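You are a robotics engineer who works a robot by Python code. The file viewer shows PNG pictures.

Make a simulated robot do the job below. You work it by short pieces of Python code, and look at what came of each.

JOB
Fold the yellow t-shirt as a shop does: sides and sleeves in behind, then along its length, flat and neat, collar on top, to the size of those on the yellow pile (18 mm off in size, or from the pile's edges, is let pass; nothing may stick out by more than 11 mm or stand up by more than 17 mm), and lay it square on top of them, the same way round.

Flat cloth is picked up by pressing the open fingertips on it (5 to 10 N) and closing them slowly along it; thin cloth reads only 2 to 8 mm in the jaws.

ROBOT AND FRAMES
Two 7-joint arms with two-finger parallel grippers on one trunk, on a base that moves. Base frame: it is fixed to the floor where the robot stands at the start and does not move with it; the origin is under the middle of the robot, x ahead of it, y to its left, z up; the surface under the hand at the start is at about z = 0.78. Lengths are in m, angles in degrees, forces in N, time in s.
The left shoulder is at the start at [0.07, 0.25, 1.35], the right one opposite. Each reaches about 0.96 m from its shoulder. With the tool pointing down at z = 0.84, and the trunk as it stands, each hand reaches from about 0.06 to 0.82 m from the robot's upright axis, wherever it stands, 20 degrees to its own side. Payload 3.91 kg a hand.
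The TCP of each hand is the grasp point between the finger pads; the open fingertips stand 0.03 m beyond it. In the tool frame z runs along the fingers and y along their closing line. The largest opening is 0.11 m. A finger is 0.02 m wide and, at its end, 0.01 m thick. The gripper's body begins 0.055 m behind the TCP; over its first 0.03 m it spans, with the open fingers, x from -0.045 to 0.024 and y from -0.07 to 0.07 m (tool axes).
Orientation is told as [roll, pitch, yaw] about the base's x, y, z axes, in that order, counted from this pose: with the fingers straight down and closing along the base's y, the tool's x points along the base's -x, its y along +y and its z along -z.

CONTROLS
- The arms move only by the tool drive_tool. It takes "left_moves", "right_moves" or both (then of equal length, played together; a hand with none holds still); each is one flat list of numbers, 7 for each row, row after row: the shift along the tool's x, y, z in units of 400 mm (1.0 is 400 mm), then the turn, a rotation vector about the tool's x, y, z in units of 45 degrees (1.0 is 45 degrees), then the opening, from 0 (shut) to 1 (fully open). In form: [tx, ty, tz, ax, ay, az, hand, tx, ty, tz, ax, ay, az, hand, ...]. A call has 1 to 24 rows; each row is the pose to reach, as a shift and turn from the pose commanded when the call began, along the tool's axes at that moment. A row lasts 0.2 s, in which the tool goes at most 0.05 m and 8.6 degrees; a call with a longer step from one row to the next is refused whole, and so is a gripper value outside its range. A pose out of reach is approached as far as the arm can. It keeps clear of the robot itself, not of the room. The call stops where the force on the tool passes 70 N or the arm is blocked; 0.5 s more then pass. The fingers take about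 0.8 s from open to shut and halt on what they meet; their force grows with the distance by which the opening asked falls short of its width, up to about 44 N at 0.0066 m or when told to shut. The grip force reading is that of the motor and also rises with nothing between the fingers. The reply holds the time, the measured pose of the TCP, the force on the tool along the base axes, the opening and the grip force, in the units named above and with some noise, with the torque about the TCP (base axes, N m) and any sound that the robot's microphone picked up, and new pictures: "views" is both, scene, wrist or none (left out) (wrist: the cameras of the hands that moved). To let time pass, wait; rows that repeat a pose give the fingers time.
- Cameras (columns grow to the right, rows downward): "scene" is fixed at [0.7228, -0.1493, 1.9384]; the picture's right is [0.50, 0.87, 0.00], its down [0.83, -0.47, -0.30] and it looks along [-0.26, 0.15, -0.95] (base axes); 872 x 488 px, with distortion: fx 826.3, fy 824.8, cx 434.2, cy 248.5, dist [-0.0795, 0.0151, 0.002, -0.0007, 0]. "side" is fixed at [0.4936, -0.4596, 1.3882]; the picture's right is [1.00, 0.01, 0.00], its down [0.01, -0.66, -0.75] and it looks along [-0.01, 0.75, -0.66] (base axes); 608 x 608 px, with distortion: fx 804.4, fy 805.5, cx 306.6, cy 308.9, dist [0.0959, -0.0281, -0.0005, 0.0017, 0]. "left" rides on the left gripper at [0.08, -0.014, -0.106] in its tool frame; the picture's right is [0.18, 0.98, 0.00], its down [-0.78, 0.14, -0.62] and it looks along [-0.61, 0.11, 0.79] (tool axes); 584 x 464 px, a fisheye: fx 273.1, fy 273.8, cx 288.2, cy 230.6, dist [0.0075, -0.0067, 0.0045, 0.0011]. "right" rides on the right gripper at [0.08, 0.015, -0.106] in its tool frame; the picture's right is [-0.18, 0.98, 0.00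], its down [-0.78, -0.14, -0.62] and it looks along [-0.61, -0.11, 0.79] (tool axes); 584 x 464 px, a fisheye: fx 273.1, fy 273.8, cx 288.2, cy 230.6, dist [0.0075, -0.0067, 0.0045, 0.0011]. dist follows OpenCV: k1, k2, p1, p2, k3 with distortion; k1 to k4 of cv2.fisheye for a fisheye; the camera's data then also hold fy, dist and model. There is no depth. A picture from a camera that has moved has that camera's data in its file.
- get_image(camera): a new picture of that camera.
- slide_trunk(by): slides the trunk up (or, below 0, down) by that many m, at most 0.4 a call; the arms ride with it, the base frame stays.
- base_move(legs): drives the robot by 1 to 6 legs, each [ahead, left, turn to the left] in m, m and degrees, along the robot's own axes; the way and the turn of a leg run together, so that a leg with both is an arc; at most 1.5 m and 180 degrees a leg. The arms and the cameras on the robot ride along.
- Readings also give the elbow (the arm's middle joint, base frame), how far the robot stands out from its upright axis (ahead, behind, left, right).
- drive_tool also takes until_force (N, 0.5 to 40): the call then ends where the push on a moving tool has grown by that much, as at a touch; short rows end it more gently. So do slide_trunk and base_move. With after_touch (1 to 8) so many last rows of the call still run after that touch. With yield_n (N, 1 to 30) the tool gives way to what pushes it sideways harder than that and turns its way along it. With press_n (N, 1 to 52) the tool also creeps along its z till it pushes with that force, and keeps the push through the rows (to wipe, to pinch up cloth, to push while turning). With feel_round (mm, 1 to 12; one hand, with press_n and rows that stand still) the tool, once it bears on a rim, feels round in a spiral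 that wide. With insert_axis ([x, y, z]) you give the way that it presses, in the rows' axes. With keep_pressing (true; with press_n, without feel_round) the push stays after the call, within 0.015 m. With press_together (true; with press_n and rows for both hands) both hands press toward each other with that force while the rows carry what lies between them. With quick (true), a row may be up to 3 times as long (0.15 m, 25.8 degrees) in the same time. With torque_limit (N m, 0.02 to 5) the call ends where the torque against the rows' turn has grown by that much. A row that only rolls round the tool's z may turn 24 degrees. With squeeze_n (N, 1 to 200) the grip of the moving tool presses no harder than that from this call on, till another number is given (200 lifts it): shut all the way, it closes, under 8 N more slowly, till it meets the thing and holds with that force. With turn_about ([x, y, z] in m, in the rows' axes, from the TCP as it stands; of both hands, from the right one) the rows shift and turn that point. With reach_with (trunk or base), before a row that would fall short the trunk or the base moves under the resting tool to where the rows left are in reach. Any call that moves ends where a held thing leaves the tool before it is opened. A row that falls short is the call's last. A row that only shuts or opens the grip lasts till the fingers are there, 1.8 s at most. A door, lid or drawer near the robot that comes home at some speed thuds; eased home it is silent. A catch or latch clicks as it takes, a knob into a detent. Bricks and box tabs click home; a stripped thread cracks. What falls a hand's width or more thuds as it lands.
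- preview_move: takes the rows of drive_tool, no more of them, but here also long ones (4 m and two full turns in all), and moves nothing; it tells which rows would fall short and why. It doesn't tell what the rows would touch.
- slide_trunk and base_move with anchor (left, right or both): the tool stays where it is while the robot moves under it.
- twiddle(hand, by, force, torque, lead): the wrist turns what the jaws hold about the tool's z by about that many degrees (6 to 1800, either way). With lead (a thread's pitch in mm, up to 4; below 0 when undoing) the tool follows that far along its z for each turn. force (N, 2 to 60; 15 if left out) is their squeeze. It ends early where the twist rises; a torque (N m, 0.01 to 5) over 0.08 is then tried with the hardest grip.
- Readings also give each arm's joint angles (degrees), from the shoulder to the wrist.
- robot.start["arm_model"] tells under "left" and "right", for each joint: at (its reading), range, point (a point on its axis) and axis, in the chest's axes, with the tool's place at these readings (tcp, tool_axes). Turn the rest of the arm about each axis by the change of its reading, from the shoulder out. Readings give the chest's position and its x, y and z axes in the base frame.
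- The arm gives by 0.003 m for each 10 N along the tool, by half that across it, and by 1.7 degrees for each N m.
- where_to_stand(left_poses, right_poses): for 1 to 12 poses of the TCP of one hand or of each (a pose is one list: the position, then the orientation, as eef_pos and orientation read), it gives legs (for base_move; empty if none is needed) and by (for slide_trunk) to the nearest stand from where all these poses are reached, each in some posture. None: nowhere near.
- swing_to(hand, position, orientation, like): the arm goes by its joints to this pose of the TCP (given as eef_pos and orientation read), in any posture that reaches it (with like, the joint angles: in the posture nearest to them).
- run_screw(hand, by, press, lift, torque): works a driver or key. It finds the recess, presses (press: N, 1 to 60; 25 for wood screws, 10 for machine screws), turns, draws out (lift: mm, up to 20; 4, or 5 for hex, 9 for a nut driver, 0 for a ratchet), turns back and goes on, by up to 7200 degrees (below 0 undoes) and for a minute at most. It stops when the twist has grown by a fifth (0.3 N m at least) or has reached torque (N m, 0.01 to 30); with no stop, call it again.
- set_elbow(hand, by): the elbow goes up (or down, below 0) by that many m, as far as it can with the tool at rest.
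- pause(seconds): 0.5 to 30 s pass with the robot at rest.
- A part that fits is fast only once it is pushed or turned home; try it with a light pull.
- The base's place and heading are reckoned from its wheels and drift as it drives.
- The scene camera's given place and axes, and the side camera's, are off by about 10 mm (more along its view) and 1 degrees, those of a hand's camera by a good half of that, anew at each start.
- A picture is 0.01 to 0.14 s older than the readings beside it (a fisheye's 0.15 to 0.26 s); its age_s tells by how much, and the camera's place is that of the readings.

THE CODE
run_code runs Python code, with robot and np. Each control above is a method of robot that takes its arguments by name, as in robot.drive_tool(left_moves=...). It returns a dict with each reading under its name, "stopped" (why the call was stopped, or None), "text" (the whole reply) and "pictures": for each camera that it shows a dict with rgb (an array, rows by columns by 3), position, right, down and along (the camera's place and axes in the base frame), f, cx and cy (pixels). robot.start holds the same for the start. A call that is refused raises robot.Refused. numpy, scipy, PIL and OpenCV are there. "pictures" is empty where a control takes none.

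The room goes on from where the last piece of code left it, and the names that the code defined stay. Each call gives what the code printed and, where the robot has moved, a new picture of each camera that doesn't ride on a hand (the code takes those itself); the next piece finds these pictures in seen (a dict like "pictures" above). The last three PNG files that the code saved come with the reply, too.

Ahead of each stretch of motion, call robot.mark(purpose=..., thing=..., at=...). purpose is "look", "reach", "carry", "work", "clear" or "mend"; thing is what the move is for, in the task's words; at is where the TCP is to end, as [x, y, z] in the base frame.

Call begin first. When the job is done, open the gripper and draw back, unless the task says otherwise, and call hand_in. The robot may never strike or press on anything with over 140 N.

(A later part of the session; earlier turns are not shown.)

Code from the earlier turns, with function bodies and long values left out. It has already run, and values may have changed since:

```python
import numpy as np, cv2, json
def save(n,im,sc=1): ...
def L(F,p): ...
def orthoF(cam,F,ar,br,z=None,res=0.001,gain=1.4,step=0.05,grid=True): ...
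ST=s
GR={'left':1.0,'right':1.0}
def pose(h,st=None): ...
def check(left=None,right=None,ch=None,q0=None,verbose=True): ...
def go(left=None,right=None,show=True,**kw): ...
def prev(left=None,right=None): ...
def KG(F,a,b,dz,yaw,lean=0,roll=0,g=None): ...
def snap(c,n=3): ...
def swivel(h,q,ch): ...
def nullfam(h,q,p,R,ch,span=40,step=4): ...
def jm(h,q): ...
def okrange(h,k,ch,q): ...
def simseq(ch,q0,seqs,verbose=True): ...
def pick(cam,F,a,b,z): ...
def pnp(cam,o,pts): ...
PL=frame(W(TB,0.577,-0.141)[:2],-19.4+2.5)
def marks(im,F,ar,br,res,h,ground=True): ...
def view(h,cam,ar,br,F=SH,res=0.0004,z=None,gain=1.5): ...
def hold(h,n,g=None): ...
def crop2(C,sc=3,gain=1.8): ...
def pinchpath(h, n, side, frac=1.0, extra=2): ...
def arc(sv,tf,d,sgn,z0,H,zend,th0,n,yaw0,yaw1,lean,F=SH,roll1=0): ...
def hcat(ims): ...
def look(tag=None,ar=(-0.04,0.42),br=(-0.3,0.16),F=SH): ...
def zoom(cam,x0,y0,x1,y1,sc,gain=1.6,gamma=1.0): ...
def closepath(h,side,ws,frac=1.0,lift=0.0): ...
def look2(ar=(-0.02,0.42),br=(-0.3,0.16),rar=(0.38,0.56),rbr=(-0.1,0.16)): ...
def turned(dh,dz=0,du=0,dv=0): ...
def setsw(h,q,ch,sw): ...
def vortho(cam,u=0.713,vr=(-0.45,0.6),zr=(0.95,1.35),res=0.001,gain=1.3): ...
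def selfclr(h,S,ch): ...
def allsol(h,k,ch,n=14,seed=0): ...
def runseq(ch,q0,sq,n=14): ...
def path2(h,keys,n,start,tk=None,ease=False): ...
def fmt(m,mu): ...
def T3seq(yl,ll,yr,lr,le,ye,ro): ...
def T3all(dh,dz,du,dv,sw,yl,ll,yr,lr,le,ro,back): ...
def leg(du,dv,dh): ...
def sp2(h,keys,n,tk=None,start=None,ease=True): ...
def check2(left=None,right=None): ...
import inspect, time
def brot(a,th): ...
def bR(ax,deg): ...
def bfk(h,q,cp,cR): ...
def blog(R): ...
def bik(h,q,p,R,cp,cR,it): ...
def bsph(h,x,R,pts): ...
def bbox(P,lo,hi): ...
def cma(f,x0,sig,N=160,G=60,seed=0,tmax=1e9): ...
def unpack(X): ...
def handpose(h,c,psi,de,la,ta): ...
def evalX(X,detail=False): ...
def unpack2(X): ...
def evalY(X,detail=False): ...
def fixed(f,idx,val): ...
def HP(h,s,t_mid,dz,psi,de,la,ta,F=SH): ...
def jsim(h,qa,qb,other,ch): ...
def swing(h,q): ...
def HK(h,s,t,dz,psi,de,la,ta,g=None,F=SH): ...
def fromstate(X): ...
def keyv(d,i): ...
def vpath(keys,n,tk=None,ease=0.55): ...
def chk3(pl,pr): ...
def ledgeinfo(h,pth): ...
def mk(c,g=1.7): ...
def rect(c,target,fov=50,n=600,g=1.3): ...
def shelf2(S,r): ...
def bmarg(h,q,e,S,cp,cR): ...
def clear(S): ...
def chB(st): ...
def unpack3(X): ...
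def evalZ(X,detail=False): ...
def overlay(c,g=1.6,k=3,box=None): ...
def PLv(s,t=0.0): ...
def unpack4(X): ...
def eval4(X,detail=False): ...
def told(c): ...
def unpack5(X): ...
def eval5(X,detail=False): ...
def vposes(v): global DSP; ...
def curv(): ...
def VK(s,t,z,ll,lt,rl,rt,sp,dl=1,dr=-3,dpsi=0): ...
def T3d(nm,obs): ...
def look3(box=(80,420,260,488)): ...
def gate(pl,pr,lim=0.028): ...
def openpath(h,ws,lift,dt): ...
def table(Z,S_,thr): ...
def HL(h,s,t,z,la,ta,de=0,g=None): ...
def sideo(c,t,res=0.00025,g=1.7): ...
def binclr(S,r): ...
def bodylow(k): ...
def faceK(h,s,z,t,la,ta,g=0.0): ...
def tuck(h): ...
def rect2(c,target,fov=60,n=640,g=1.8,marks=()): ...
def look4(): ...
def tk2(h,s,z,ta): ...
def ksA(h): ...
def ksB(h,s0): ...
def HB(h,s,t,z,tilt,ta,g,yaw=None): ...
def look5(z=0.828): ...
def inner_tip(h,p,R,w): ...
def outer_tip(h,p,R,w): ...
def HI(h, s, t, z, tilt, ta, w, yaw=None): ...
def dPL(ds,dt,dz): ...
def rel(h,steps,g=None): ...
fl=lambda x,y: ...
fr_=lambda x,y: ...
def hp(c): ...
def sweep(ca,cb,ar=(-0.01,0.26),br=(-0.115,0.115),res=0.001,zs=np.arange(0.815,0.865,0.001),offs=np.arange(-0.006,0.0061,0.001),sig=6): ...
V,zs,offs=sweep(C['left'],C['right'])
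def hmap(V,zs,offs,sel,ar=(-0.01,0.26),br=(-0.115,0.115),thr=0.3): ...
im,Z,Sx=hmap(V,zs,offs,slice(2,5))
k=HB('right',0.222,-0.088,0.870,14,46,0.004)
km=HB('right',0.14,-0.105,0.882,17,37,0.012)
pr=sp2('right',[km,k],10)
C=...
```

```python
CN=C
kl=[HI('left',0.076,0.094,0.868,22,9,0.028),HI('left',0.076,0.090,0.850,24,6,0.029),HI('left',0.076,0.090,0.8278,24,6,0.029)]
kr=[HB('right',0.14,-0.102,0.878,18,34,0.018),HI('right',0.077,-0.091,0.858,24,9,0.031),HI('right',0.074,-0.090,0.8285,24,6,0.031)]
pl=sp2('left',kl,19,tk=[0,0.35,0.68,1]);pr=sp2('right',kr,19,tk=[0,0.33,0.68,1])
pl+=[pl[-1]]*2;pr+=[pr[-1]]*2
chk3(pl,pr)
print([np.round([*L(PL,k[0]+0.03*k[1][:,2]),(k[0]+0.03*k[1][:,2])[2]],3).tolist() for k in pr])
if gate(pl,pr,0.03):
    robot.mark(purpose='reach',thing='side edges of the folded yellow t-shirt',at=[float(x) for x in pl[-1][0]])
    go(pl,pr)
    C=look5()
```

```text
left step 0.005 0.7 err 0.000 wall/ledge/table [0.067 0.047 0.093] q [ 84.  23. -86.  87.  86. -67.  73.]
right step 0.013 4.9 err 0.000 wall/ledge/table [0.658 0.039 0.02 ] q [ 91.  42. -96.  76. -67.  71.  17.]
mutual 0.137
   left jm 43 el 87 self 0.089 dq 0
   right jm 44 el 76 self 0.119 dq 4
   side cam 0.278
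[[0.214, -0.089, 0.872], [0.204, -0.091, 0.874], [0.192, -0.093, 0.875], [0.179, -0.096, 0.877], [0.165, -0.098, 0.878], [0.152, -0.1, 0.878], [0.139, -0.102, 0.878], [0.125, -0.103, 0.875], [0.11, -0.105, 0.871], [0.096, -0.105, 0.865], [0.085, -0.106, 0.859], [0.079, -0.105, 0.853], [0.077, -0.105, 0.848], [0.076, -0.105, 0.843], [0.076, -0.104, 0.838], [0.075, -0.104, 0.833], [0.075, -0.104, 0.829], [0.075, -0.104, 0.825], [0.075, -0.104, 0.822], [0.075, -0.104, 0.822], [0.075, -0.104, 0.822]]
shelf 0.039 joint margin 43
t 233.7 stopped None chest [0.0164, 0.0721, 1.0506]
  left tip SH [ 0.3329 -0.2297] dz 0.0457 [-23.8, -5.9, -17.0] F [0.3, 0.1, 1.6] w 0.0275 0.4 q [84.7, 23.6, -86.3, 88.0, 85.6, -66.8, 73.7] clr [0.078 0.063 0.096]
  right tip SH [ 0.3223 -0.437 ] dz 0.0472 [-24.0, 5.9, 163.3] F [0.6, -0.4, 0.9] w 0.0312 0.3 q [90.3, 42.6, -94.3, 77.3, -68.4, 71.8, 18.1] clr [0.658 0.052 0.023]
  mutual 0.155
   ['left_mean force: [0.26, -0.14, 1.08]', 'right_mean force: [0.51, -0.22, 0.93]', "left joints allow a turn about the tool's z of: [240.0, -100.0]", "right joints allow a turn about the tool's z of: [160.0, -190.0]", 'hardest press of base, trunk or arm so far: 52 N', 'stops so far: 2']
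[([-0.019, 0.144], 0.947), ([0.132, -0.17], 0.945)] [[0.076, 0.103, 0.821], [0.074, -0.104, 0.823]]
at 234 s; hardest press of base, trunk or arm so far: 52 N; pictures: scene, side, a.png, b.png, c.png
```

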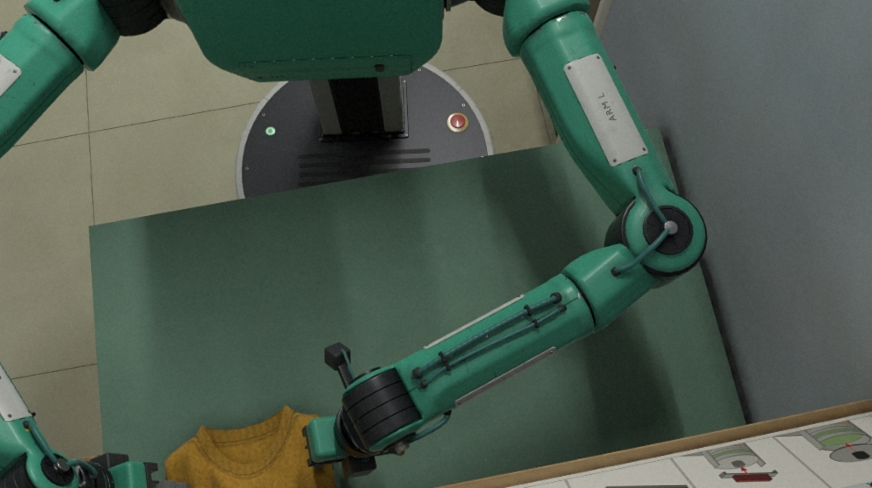

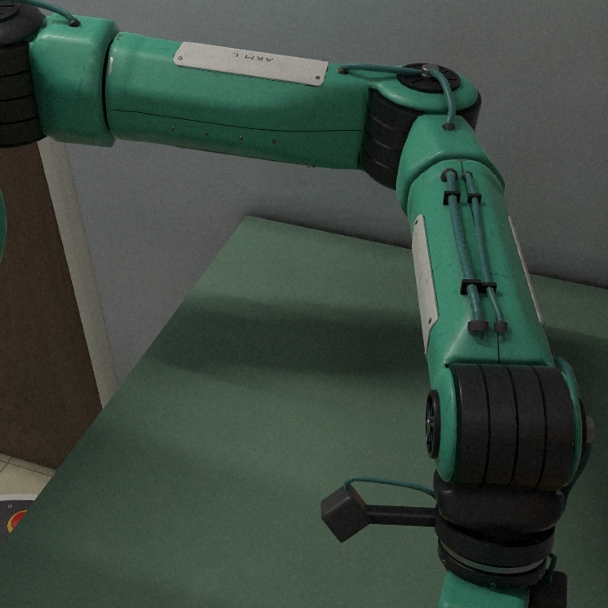

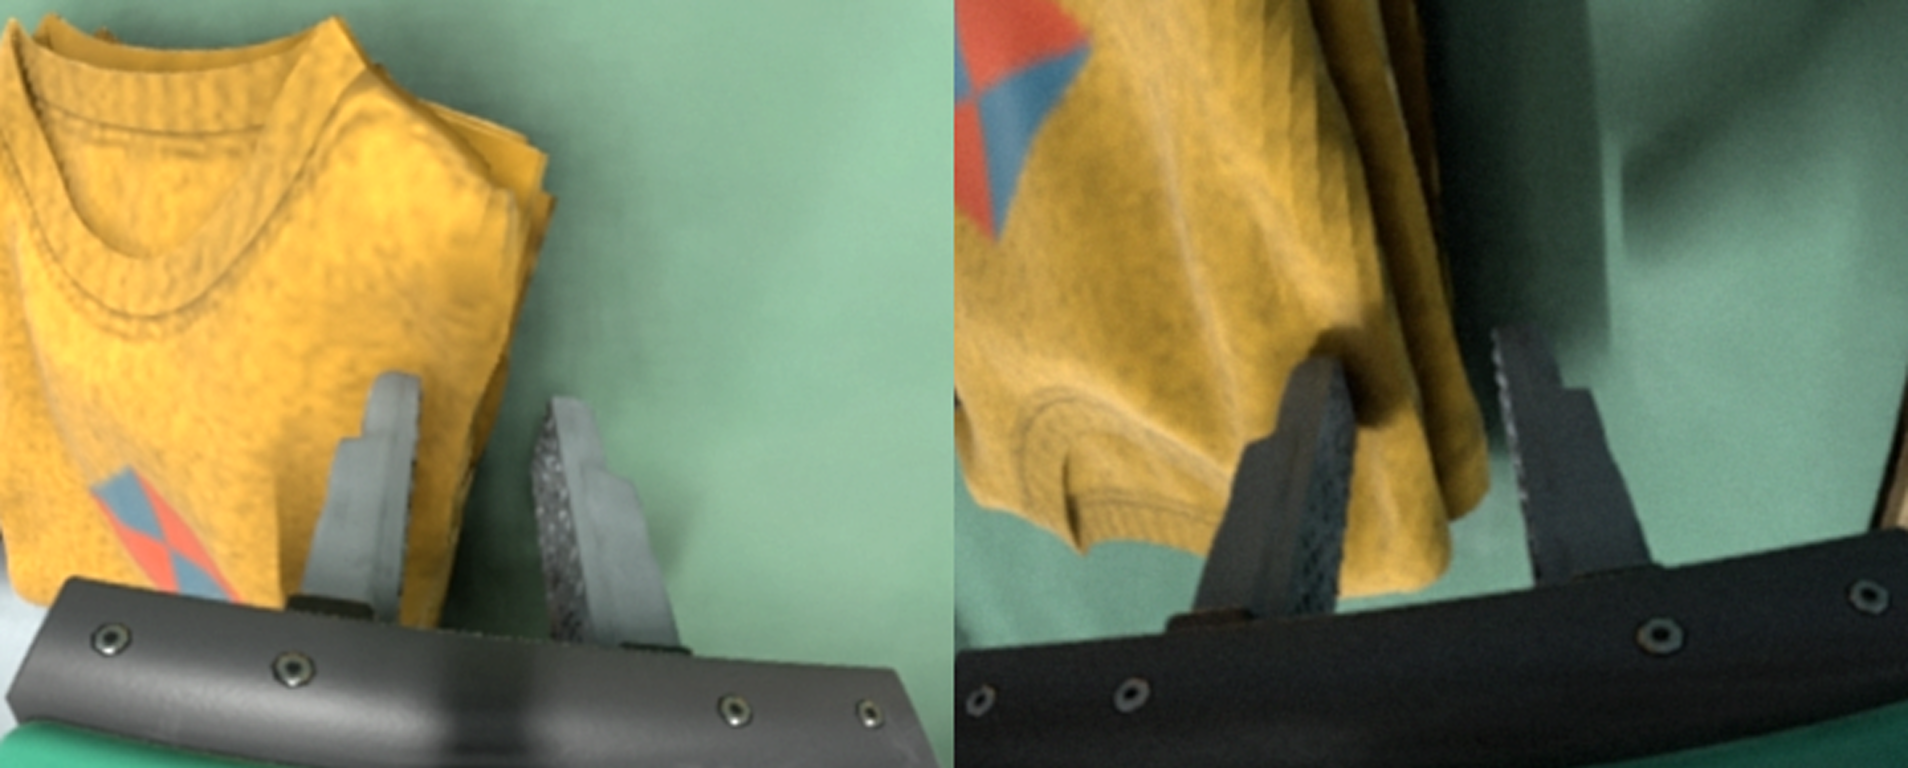

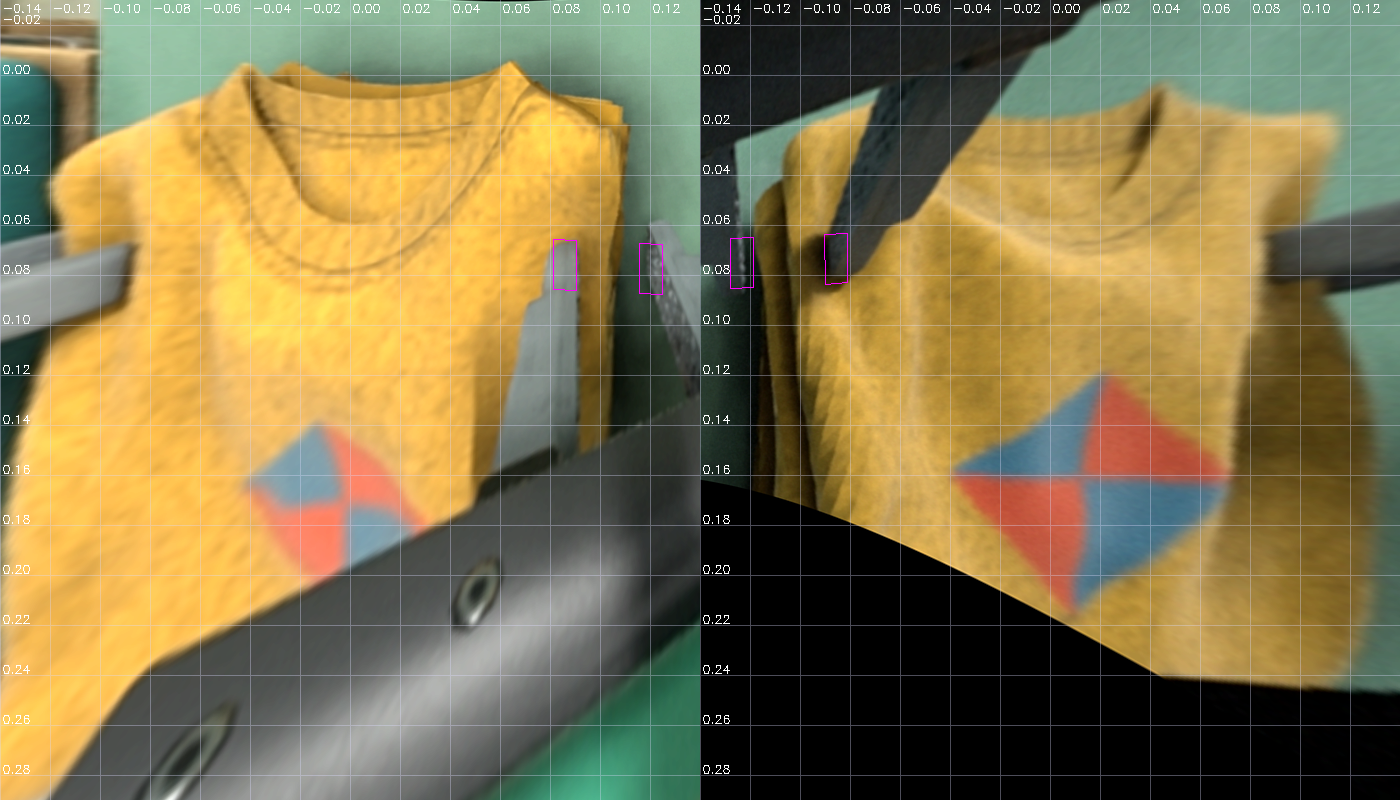

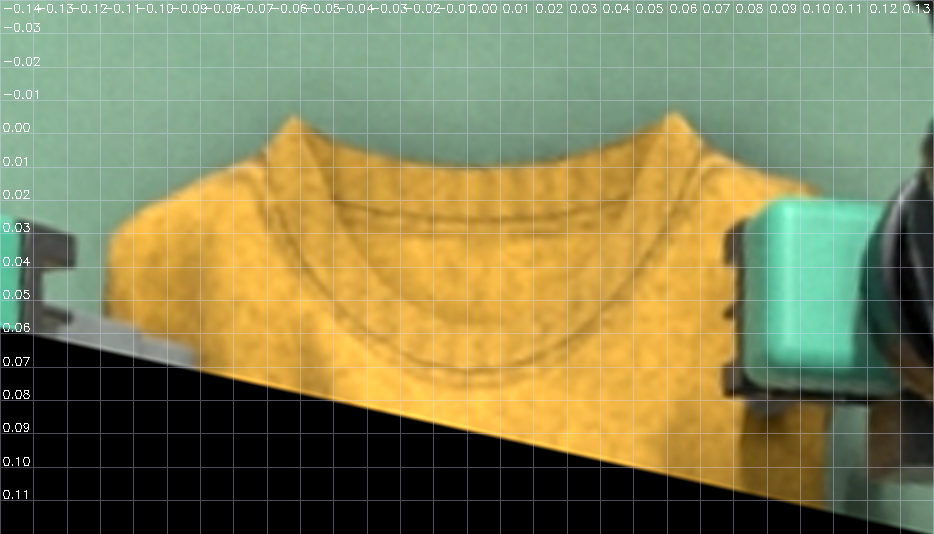

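```python
P={}
for h,sg,zi in(('left',1,0.8268),('right',-1,0.8288)):
    p,R=pose(h);w0=ST[h+'_grip_width'];GR[h]=w0/0.11
    q=inner_tip(h,p,R,w0);s0,t0=L(PL,q)
    fr=np.array([0.06,0.2,0.36,0.52,0.68,0.84,1,1,1])
    tl=24+6*np.clip(np.arange(1,10)/5,0,1)
    zz=np.interp(np.arange(9),[0,1,4,8],[q[2]-0.001,q[2]-0.0015,q[2]-0.0015,zi])
    a=[HI(h,s0,t0+sg*0.001*f,zz[i],tl[i],6,w0*(1-f)) for i,f in enumerate(fr)]
    te=0.0875 if h=='left' else -0.084
    a+=[HI(h,s0,t0+sg*0.001+(te-t0-sg*0.001)*f,zi,30,6,0) for f in(0.3,0.7,1,1,1)]
    P[h]=a
if gate(P['left'],P['right']):
    robot.mark(purpose='reach',thing='side edges of the folded yellow t-shirt',at=[float(x) for x in P['left'][-1][0]])
    go(P['left'],P['right'])
    C=look5()
```

```text
shelf 0.052 joint margin 43
t 235.9 stopped stopped in row 6 (left hand): the held thing left the tool; the commanded pose is now the measured one chest [0.0162, 0.0722, 1.0509]
  left tip SH [ 0.3321 -0.2392] dz 0.0495 [-30.4, -6.0, -17.0] F [0.4, 0.8, 1.7] w 0.004 2.4 q [82.1, 25.1, -83.9, 89.2, 85.8, -61.7, 72.1] clr [0.068 0.068 0.09 ]
  right tip SH [ 0.3227 -0.4274] dz 0.0518 [-29.7, 6.1, 163.1] F [-0.3, -1.2, 3.3] w 0.0066 14.1 q [89.0, 43.0, -93.0, 76.3, -63.3, 70.6, 15.2] clr [0.658 0.055 0.021]
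  mutual 0.159
   ["left joints allow a turn about the tool's z of: [240.0, -100.0]", "right joints allow a turn about the tool's z of: [180.0, -190.0]", 'hardest press of base, trunk or arm so far: 52 N', 'stops so far: 2', 'stopped in row 6 (left hand): the held thing left the tool; the commanded pose is now the measured one']
[([-0.019, 0.149], 0.946), ([0.132, -0.171], 0.943)] [[0.076, 0.094, 0.825], [0.074, -0.095, 0.828]]
at 236 s; hardest press of base, trunk or arm so far: 52 N; pictures: scene, side, a.png, b.png, c.png
```

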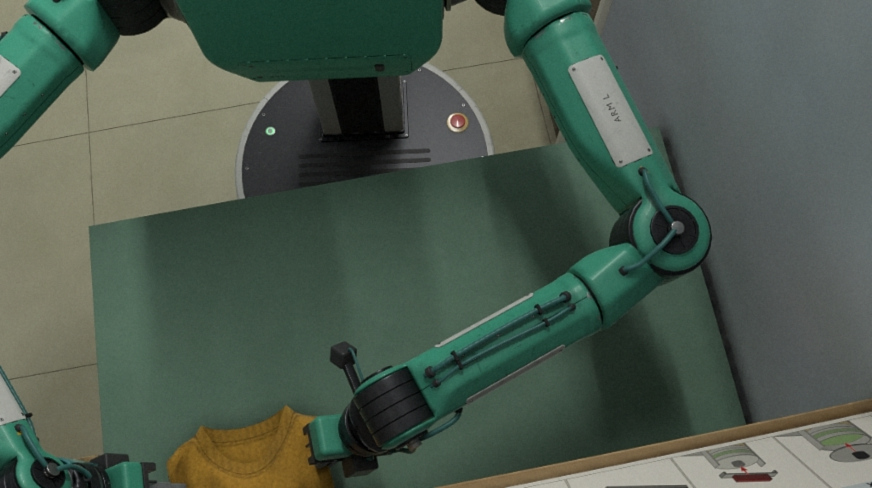

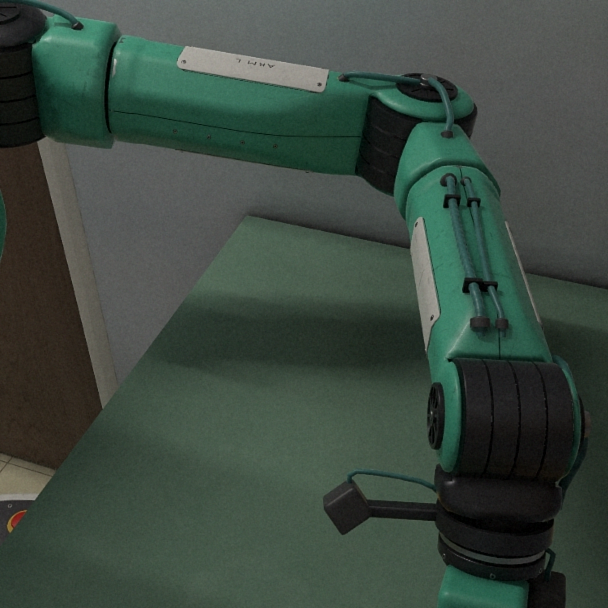

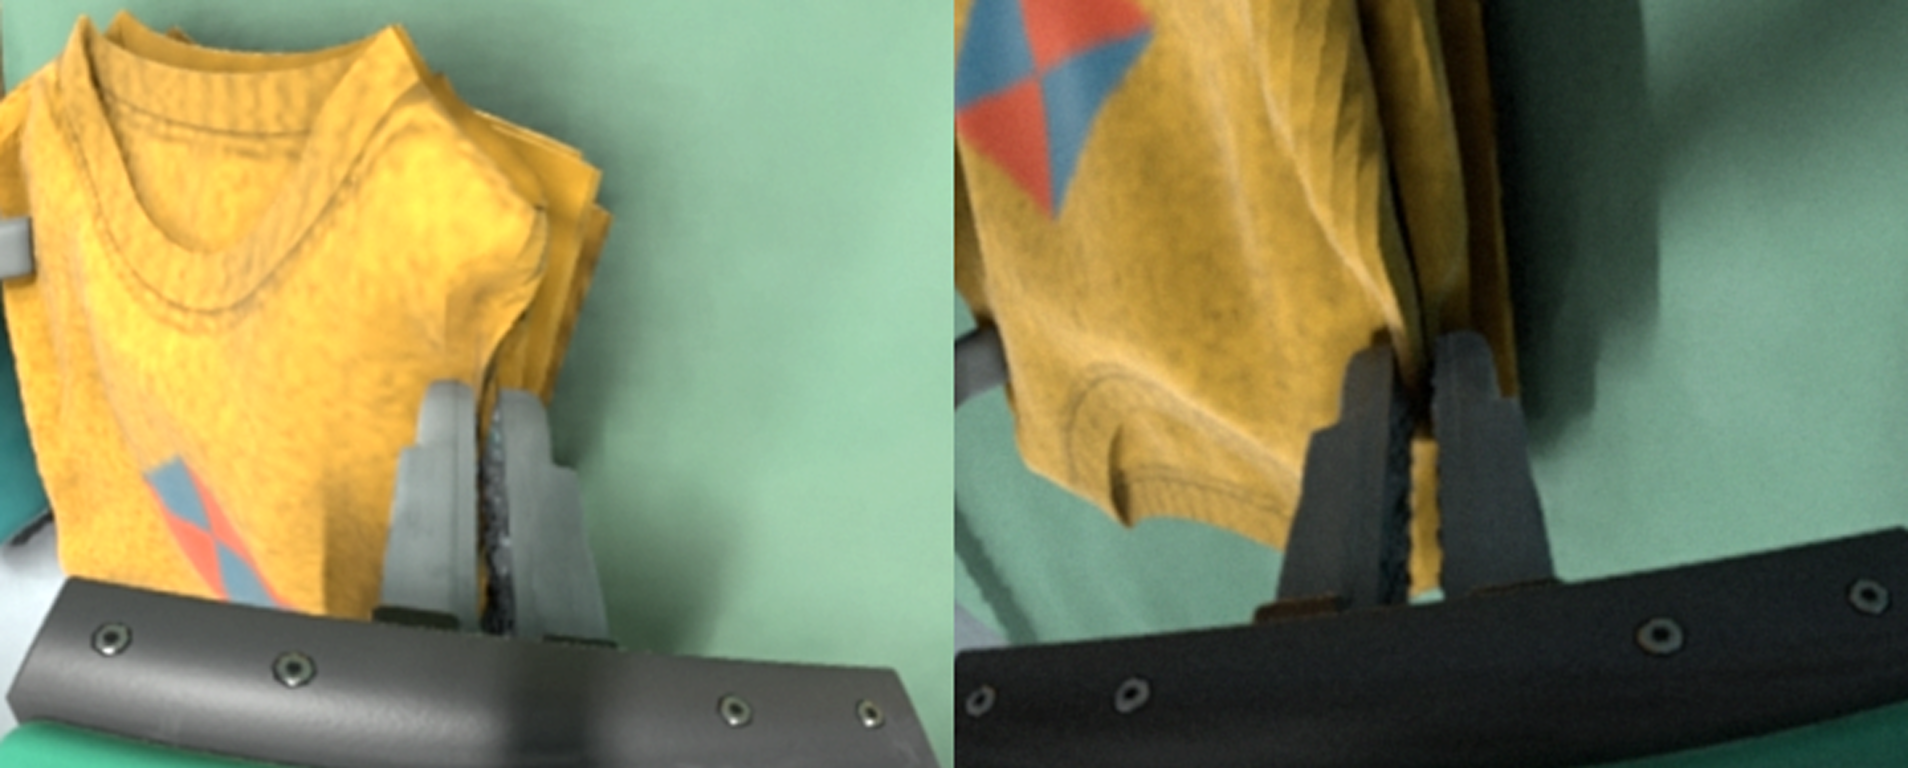

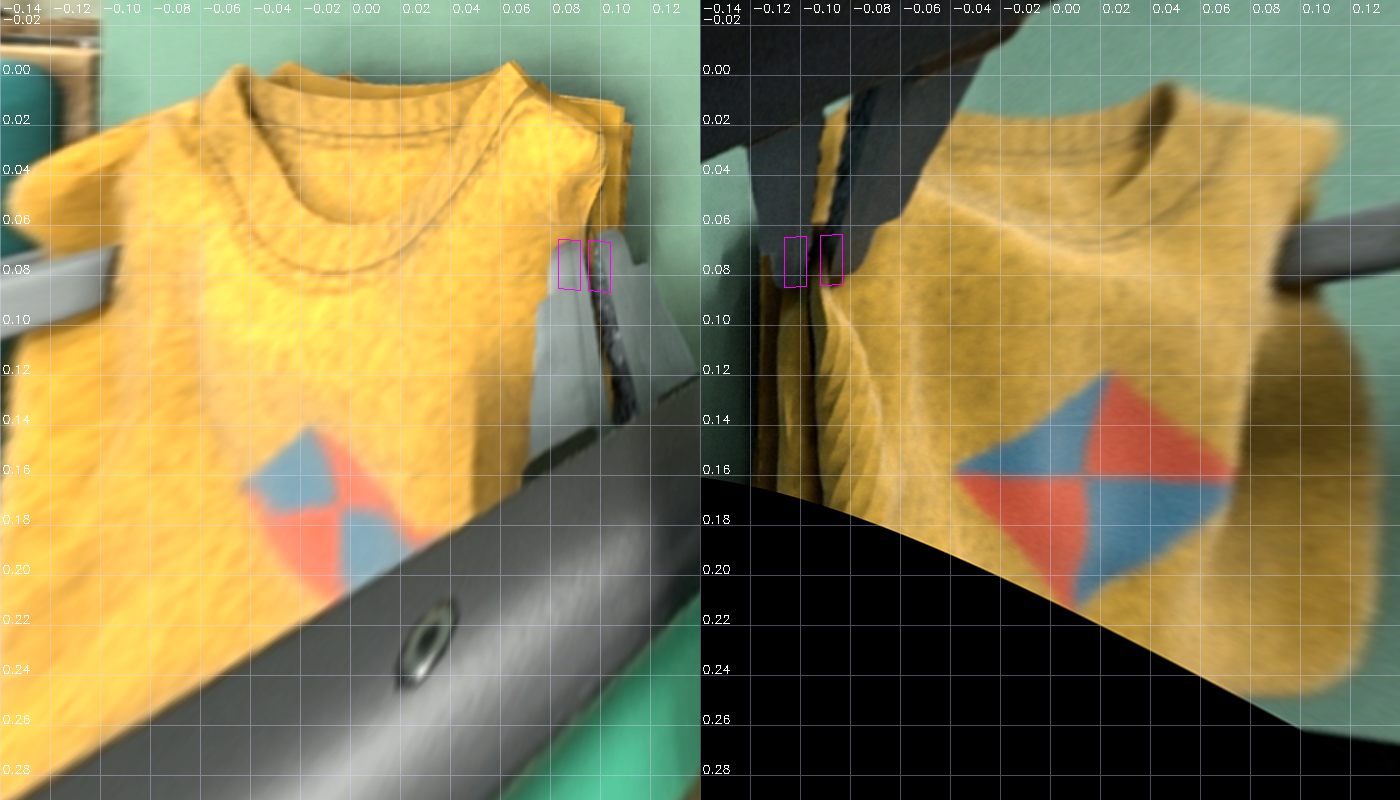

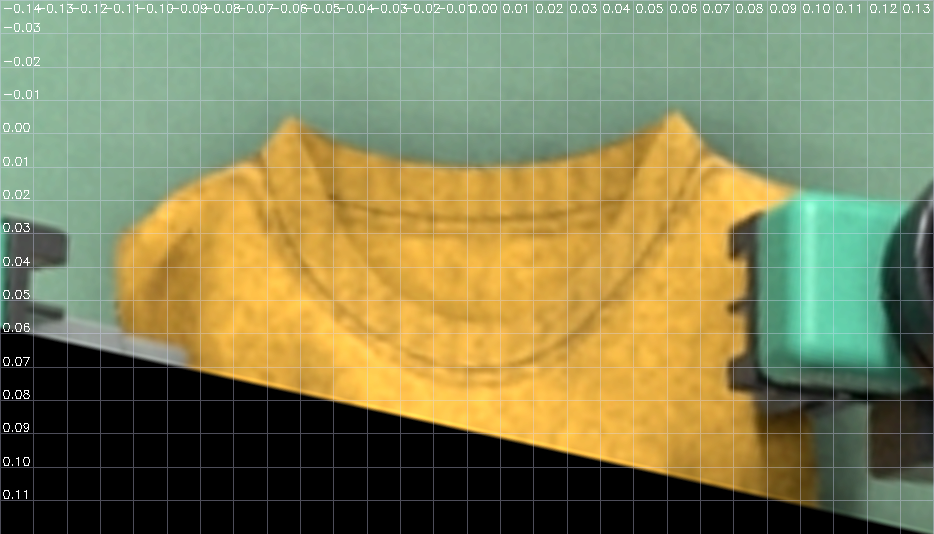

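```python
pl=rel('left',[(0,-0.001,0),(0,-0.0025,0),(0,-0.004,0.0003),(0,-0.005,0.0005),(0,-0.005,0.0005)],0.0)
pr=rel('right',[(0,0,0),(0,0.001,0.0004),(0,0.002,0.0008),(0,0.003,0.001),(0,0.003,0.001)],0.0)
robot.mark(purpose='reach',thing='side edges of the folded yellow t-shirt',at=[float(x) for x in pl[-1][0]])
go(pl,pr)
time.sleep(0.6)
C={c:snap(c,6) for c in('left','right')}
save('a.png',np.clip(np.hstack([C['left']['rgb'][100:270,230:380],C['right']['rgb'][80:250,210:360]*1.35])*1.9,0,255).astype(np.uint8),6)
```

```text
t 237.1 stopped None chest [0.0163, 0.0722, 1.051]
  left tip SH [ 0.3318 -0.244 ] dz 0.0502 [-30.3, -6.0, -16.9] F [0.9, 1.5, 2.0] w 0.0026 44.1 q [82.2, 24.4, -83.9, 88.7, 85.7, -61.8, 72.3] clr [0.073 0.068 0.091]
  right tip SH [ 0.323  -0.4239] dz 0.0527 [-29.7, 6.1, 163.1] F [-0.2, -1.5, 1.7] w 0.0066 13.5 q [89.1, 42.8, -93.0, 76.6, -63.5, 70.5, 15.7] clr [0.658 0.054 0.024]
  mutual 0.150
   ["left joints allow a turn about the tool's z of: [240.0, -100.0]", "right joints allow a turn about the tool's z of: [180.0, -190.0]", 'hardest press of base, trunk or arm so far: 52 N', 'stops so far: 2']
at 237 s; hardest press of base, trunk or arm so far: 52 N; pictures: scene, side, a.png
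```

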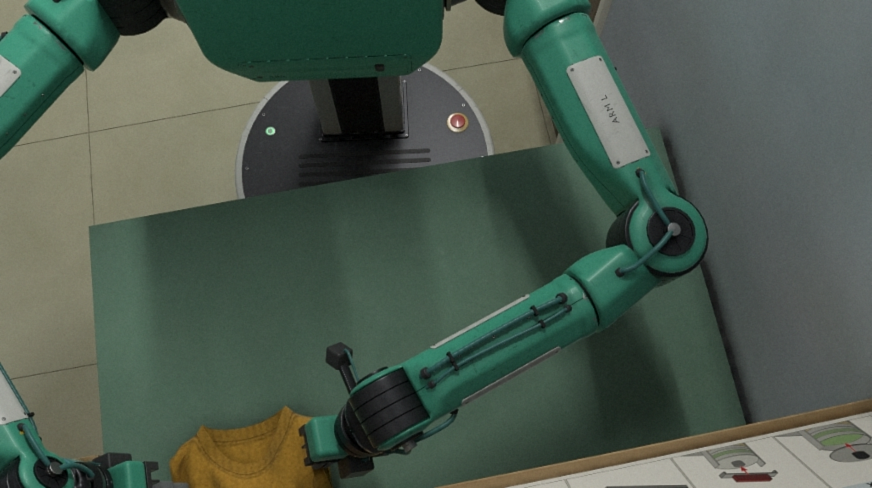

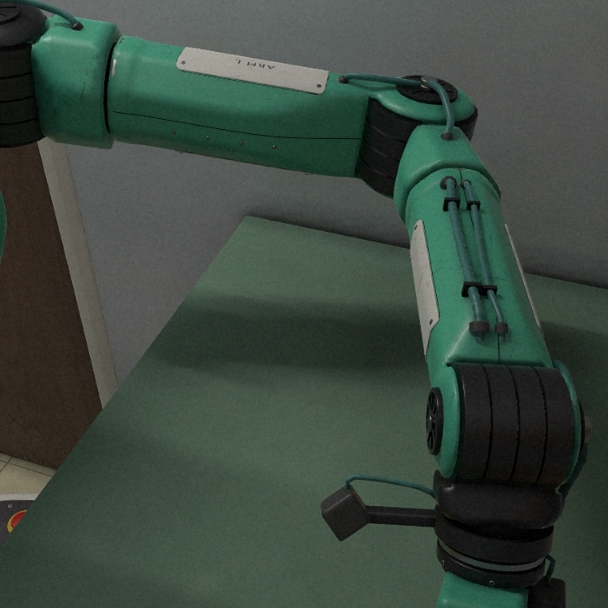

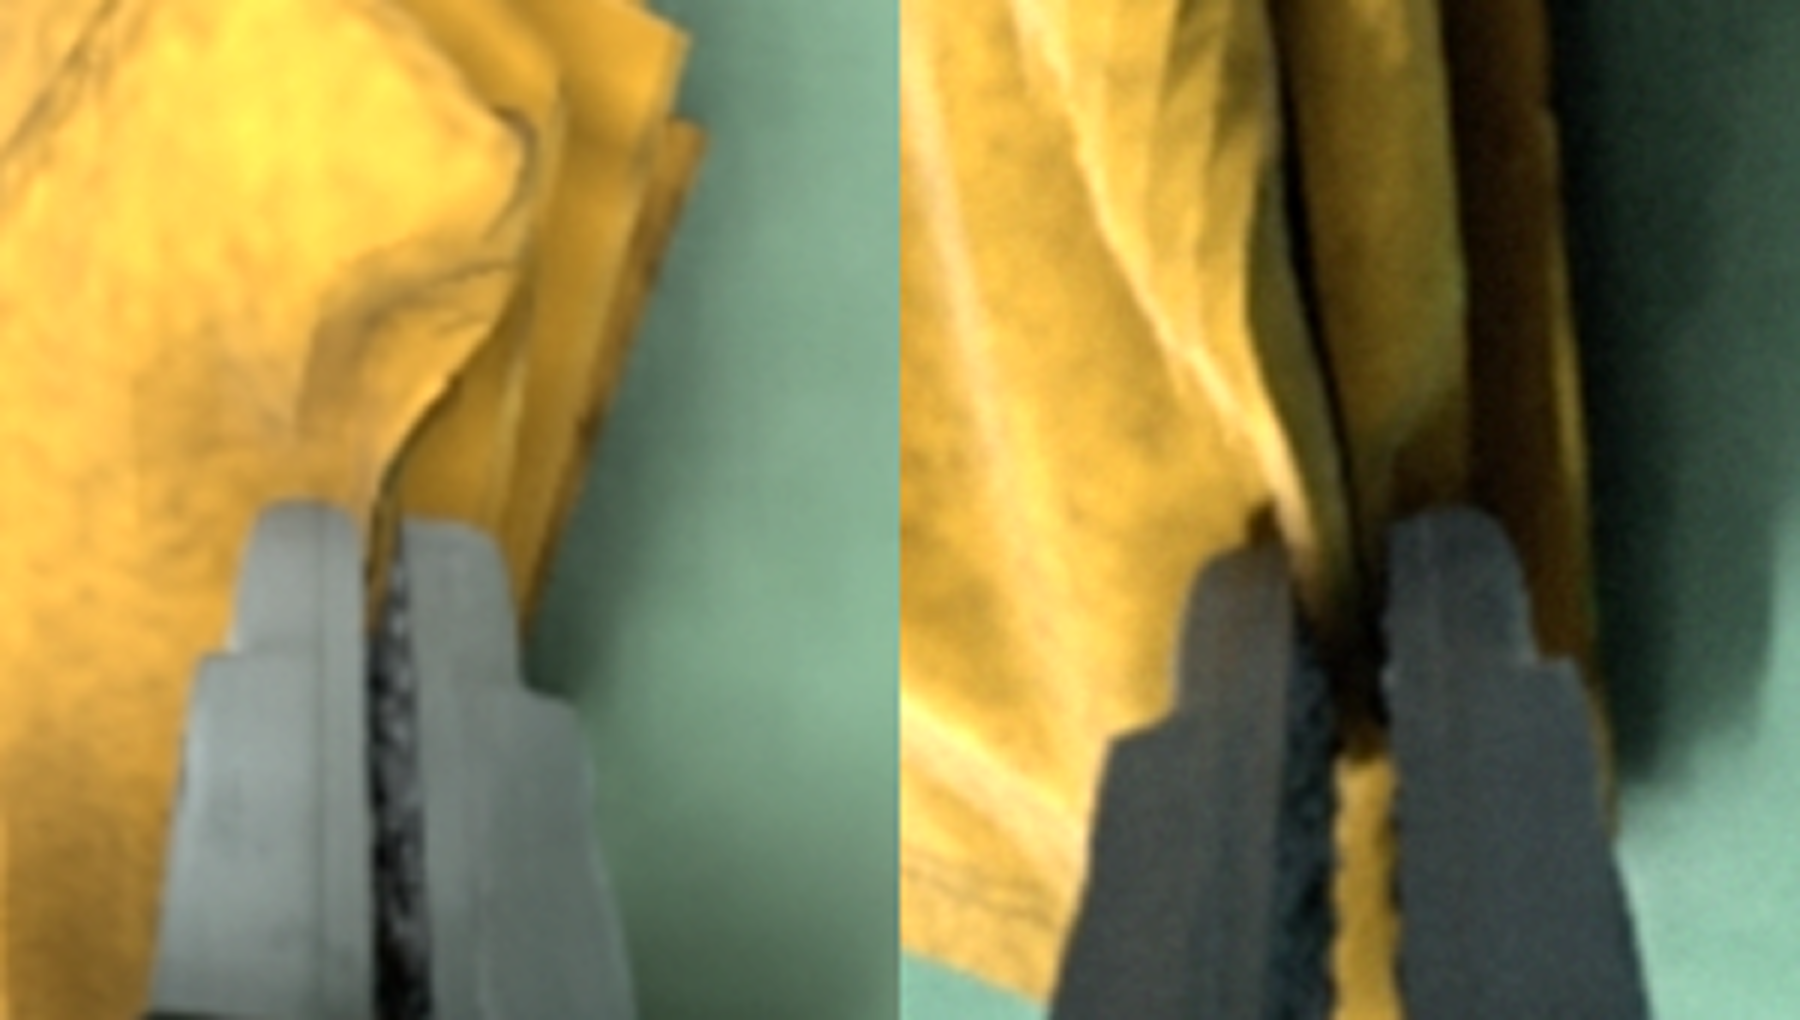

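```python
S=snap('left',16)
im=S['rgb'][140:200,270:330].astype(np.float32)
g=im.mean(-1,keepdims=True)
e=np.clip((im-im.mean())*4.0+120,0,255).astype(np.uint8)
save('a.png',np.hstack([np.clip(im*1.9,0,255).astype(np.uint8),e]),14)
```

```text
at 237 s; hardest press of base, trunk or arm so far: 52 N; pictures: a.png
```

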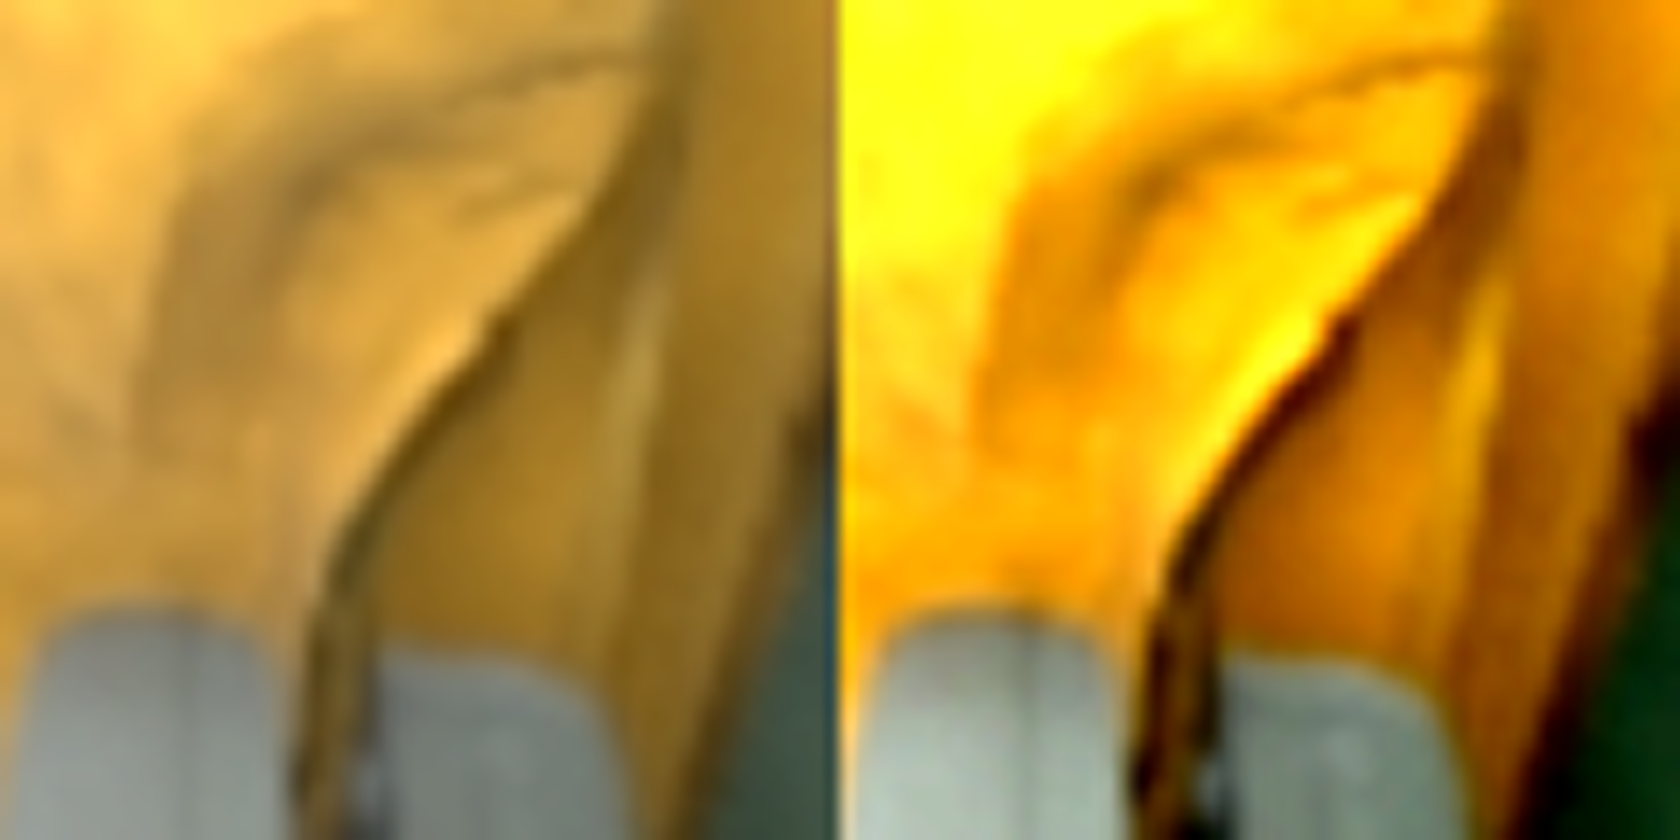

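```python
kl=[HB('left',0.073,0.095,0.832,27,6,0.0),HB('left',0.056,0.098,0.833,24,6,0.0),HB('left',0.041,0.098,0.833,22,6,0.0),HB('left',0.048,0.095,0.829,20,6,0.0)]
kr=[HB('right',0.072,-0.094,0.834,27,6,0.0),HB('right',0.057,-0.096,0.835,24,6,0.0),HB('right',0.043,-0.096,0.835,22,6,0.0),HB('right',0.050,-0.091,0.831,20,6,0.0)]
tk=[0,0.2,0.48,0.76,1]
pl=sp2('left',kl,15,tk=tk);pr=sp2('right',kr,15,tk=tk)
chk3(pl,pr)
if gate(pl,pr):
    robot.mark(purpose='work',thing='draw the hem half of the yellow t-shirt forward to shorten the fold',at=[float(x) for x in pl[-1][0]])
    go(pl,pr)
    C=look5()
```

```text
left step 0.006 1.0 err 0.000 wall/ledge/table [0.075 0.06  0.091] q [ 86.  21. -87.  90.  84. -70.  79.]
right step 0.005 0.9 err 0.000 wall/ledge/table [0.658 0.047 0.023] q [ 93.  44. -97.  84. -72.  71.  25.]
mutual 0.116
   left jm 44 el 87 self 0.091 dq 1
   right jm 43 el 75 self 0.126 dq 1
   side cam 0.298
shelf 0.047 joint margin 44
t 240.5 stopped None chest [0.0162, 0.072, 1.051]
  left tip SH [ 0.3042 -0.2367] dz 0.0534 [-20.0, -6.0, -16.9] F [-0.2, 0.7, 0.8] w 0.0024 44.3 q [86.1, 21.7, -86.8, 91.3, 83.8, -71.0, 79.6] clr [0.092 0.08  0.107]
  right tip SH [ 0.298  -0.4227] dz 0.0544 [-20.2, 5.8, 163.2] F [-1.0, -0.5, 0.7] w 0.0064 13.0 q [93.2, 44.3, -96.8, 85.1, -71.9, 71.0, 25.3] clr [0.659 0.065 0.043]
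  mutual 0.116
   ["left joints allow a turn about the tool's z of: [250.0, -90.0]", "right joints allow a turn about the tool's z of: [150.0, -200.0]", 'hardest press of base, trunk or arm so far: 52 N', 'stops so far: 2']
[([-0.048, 0.126], 0.957), ([0.107, -0.149], 0.956)] [[0.048, 0.095, 0.829], [0.049, -0.091, 0.83]]
at 241 s; hardest press of base, trunk or arm so far: 52 N; pictures: scene, side, a.png, b.png, c.png
```

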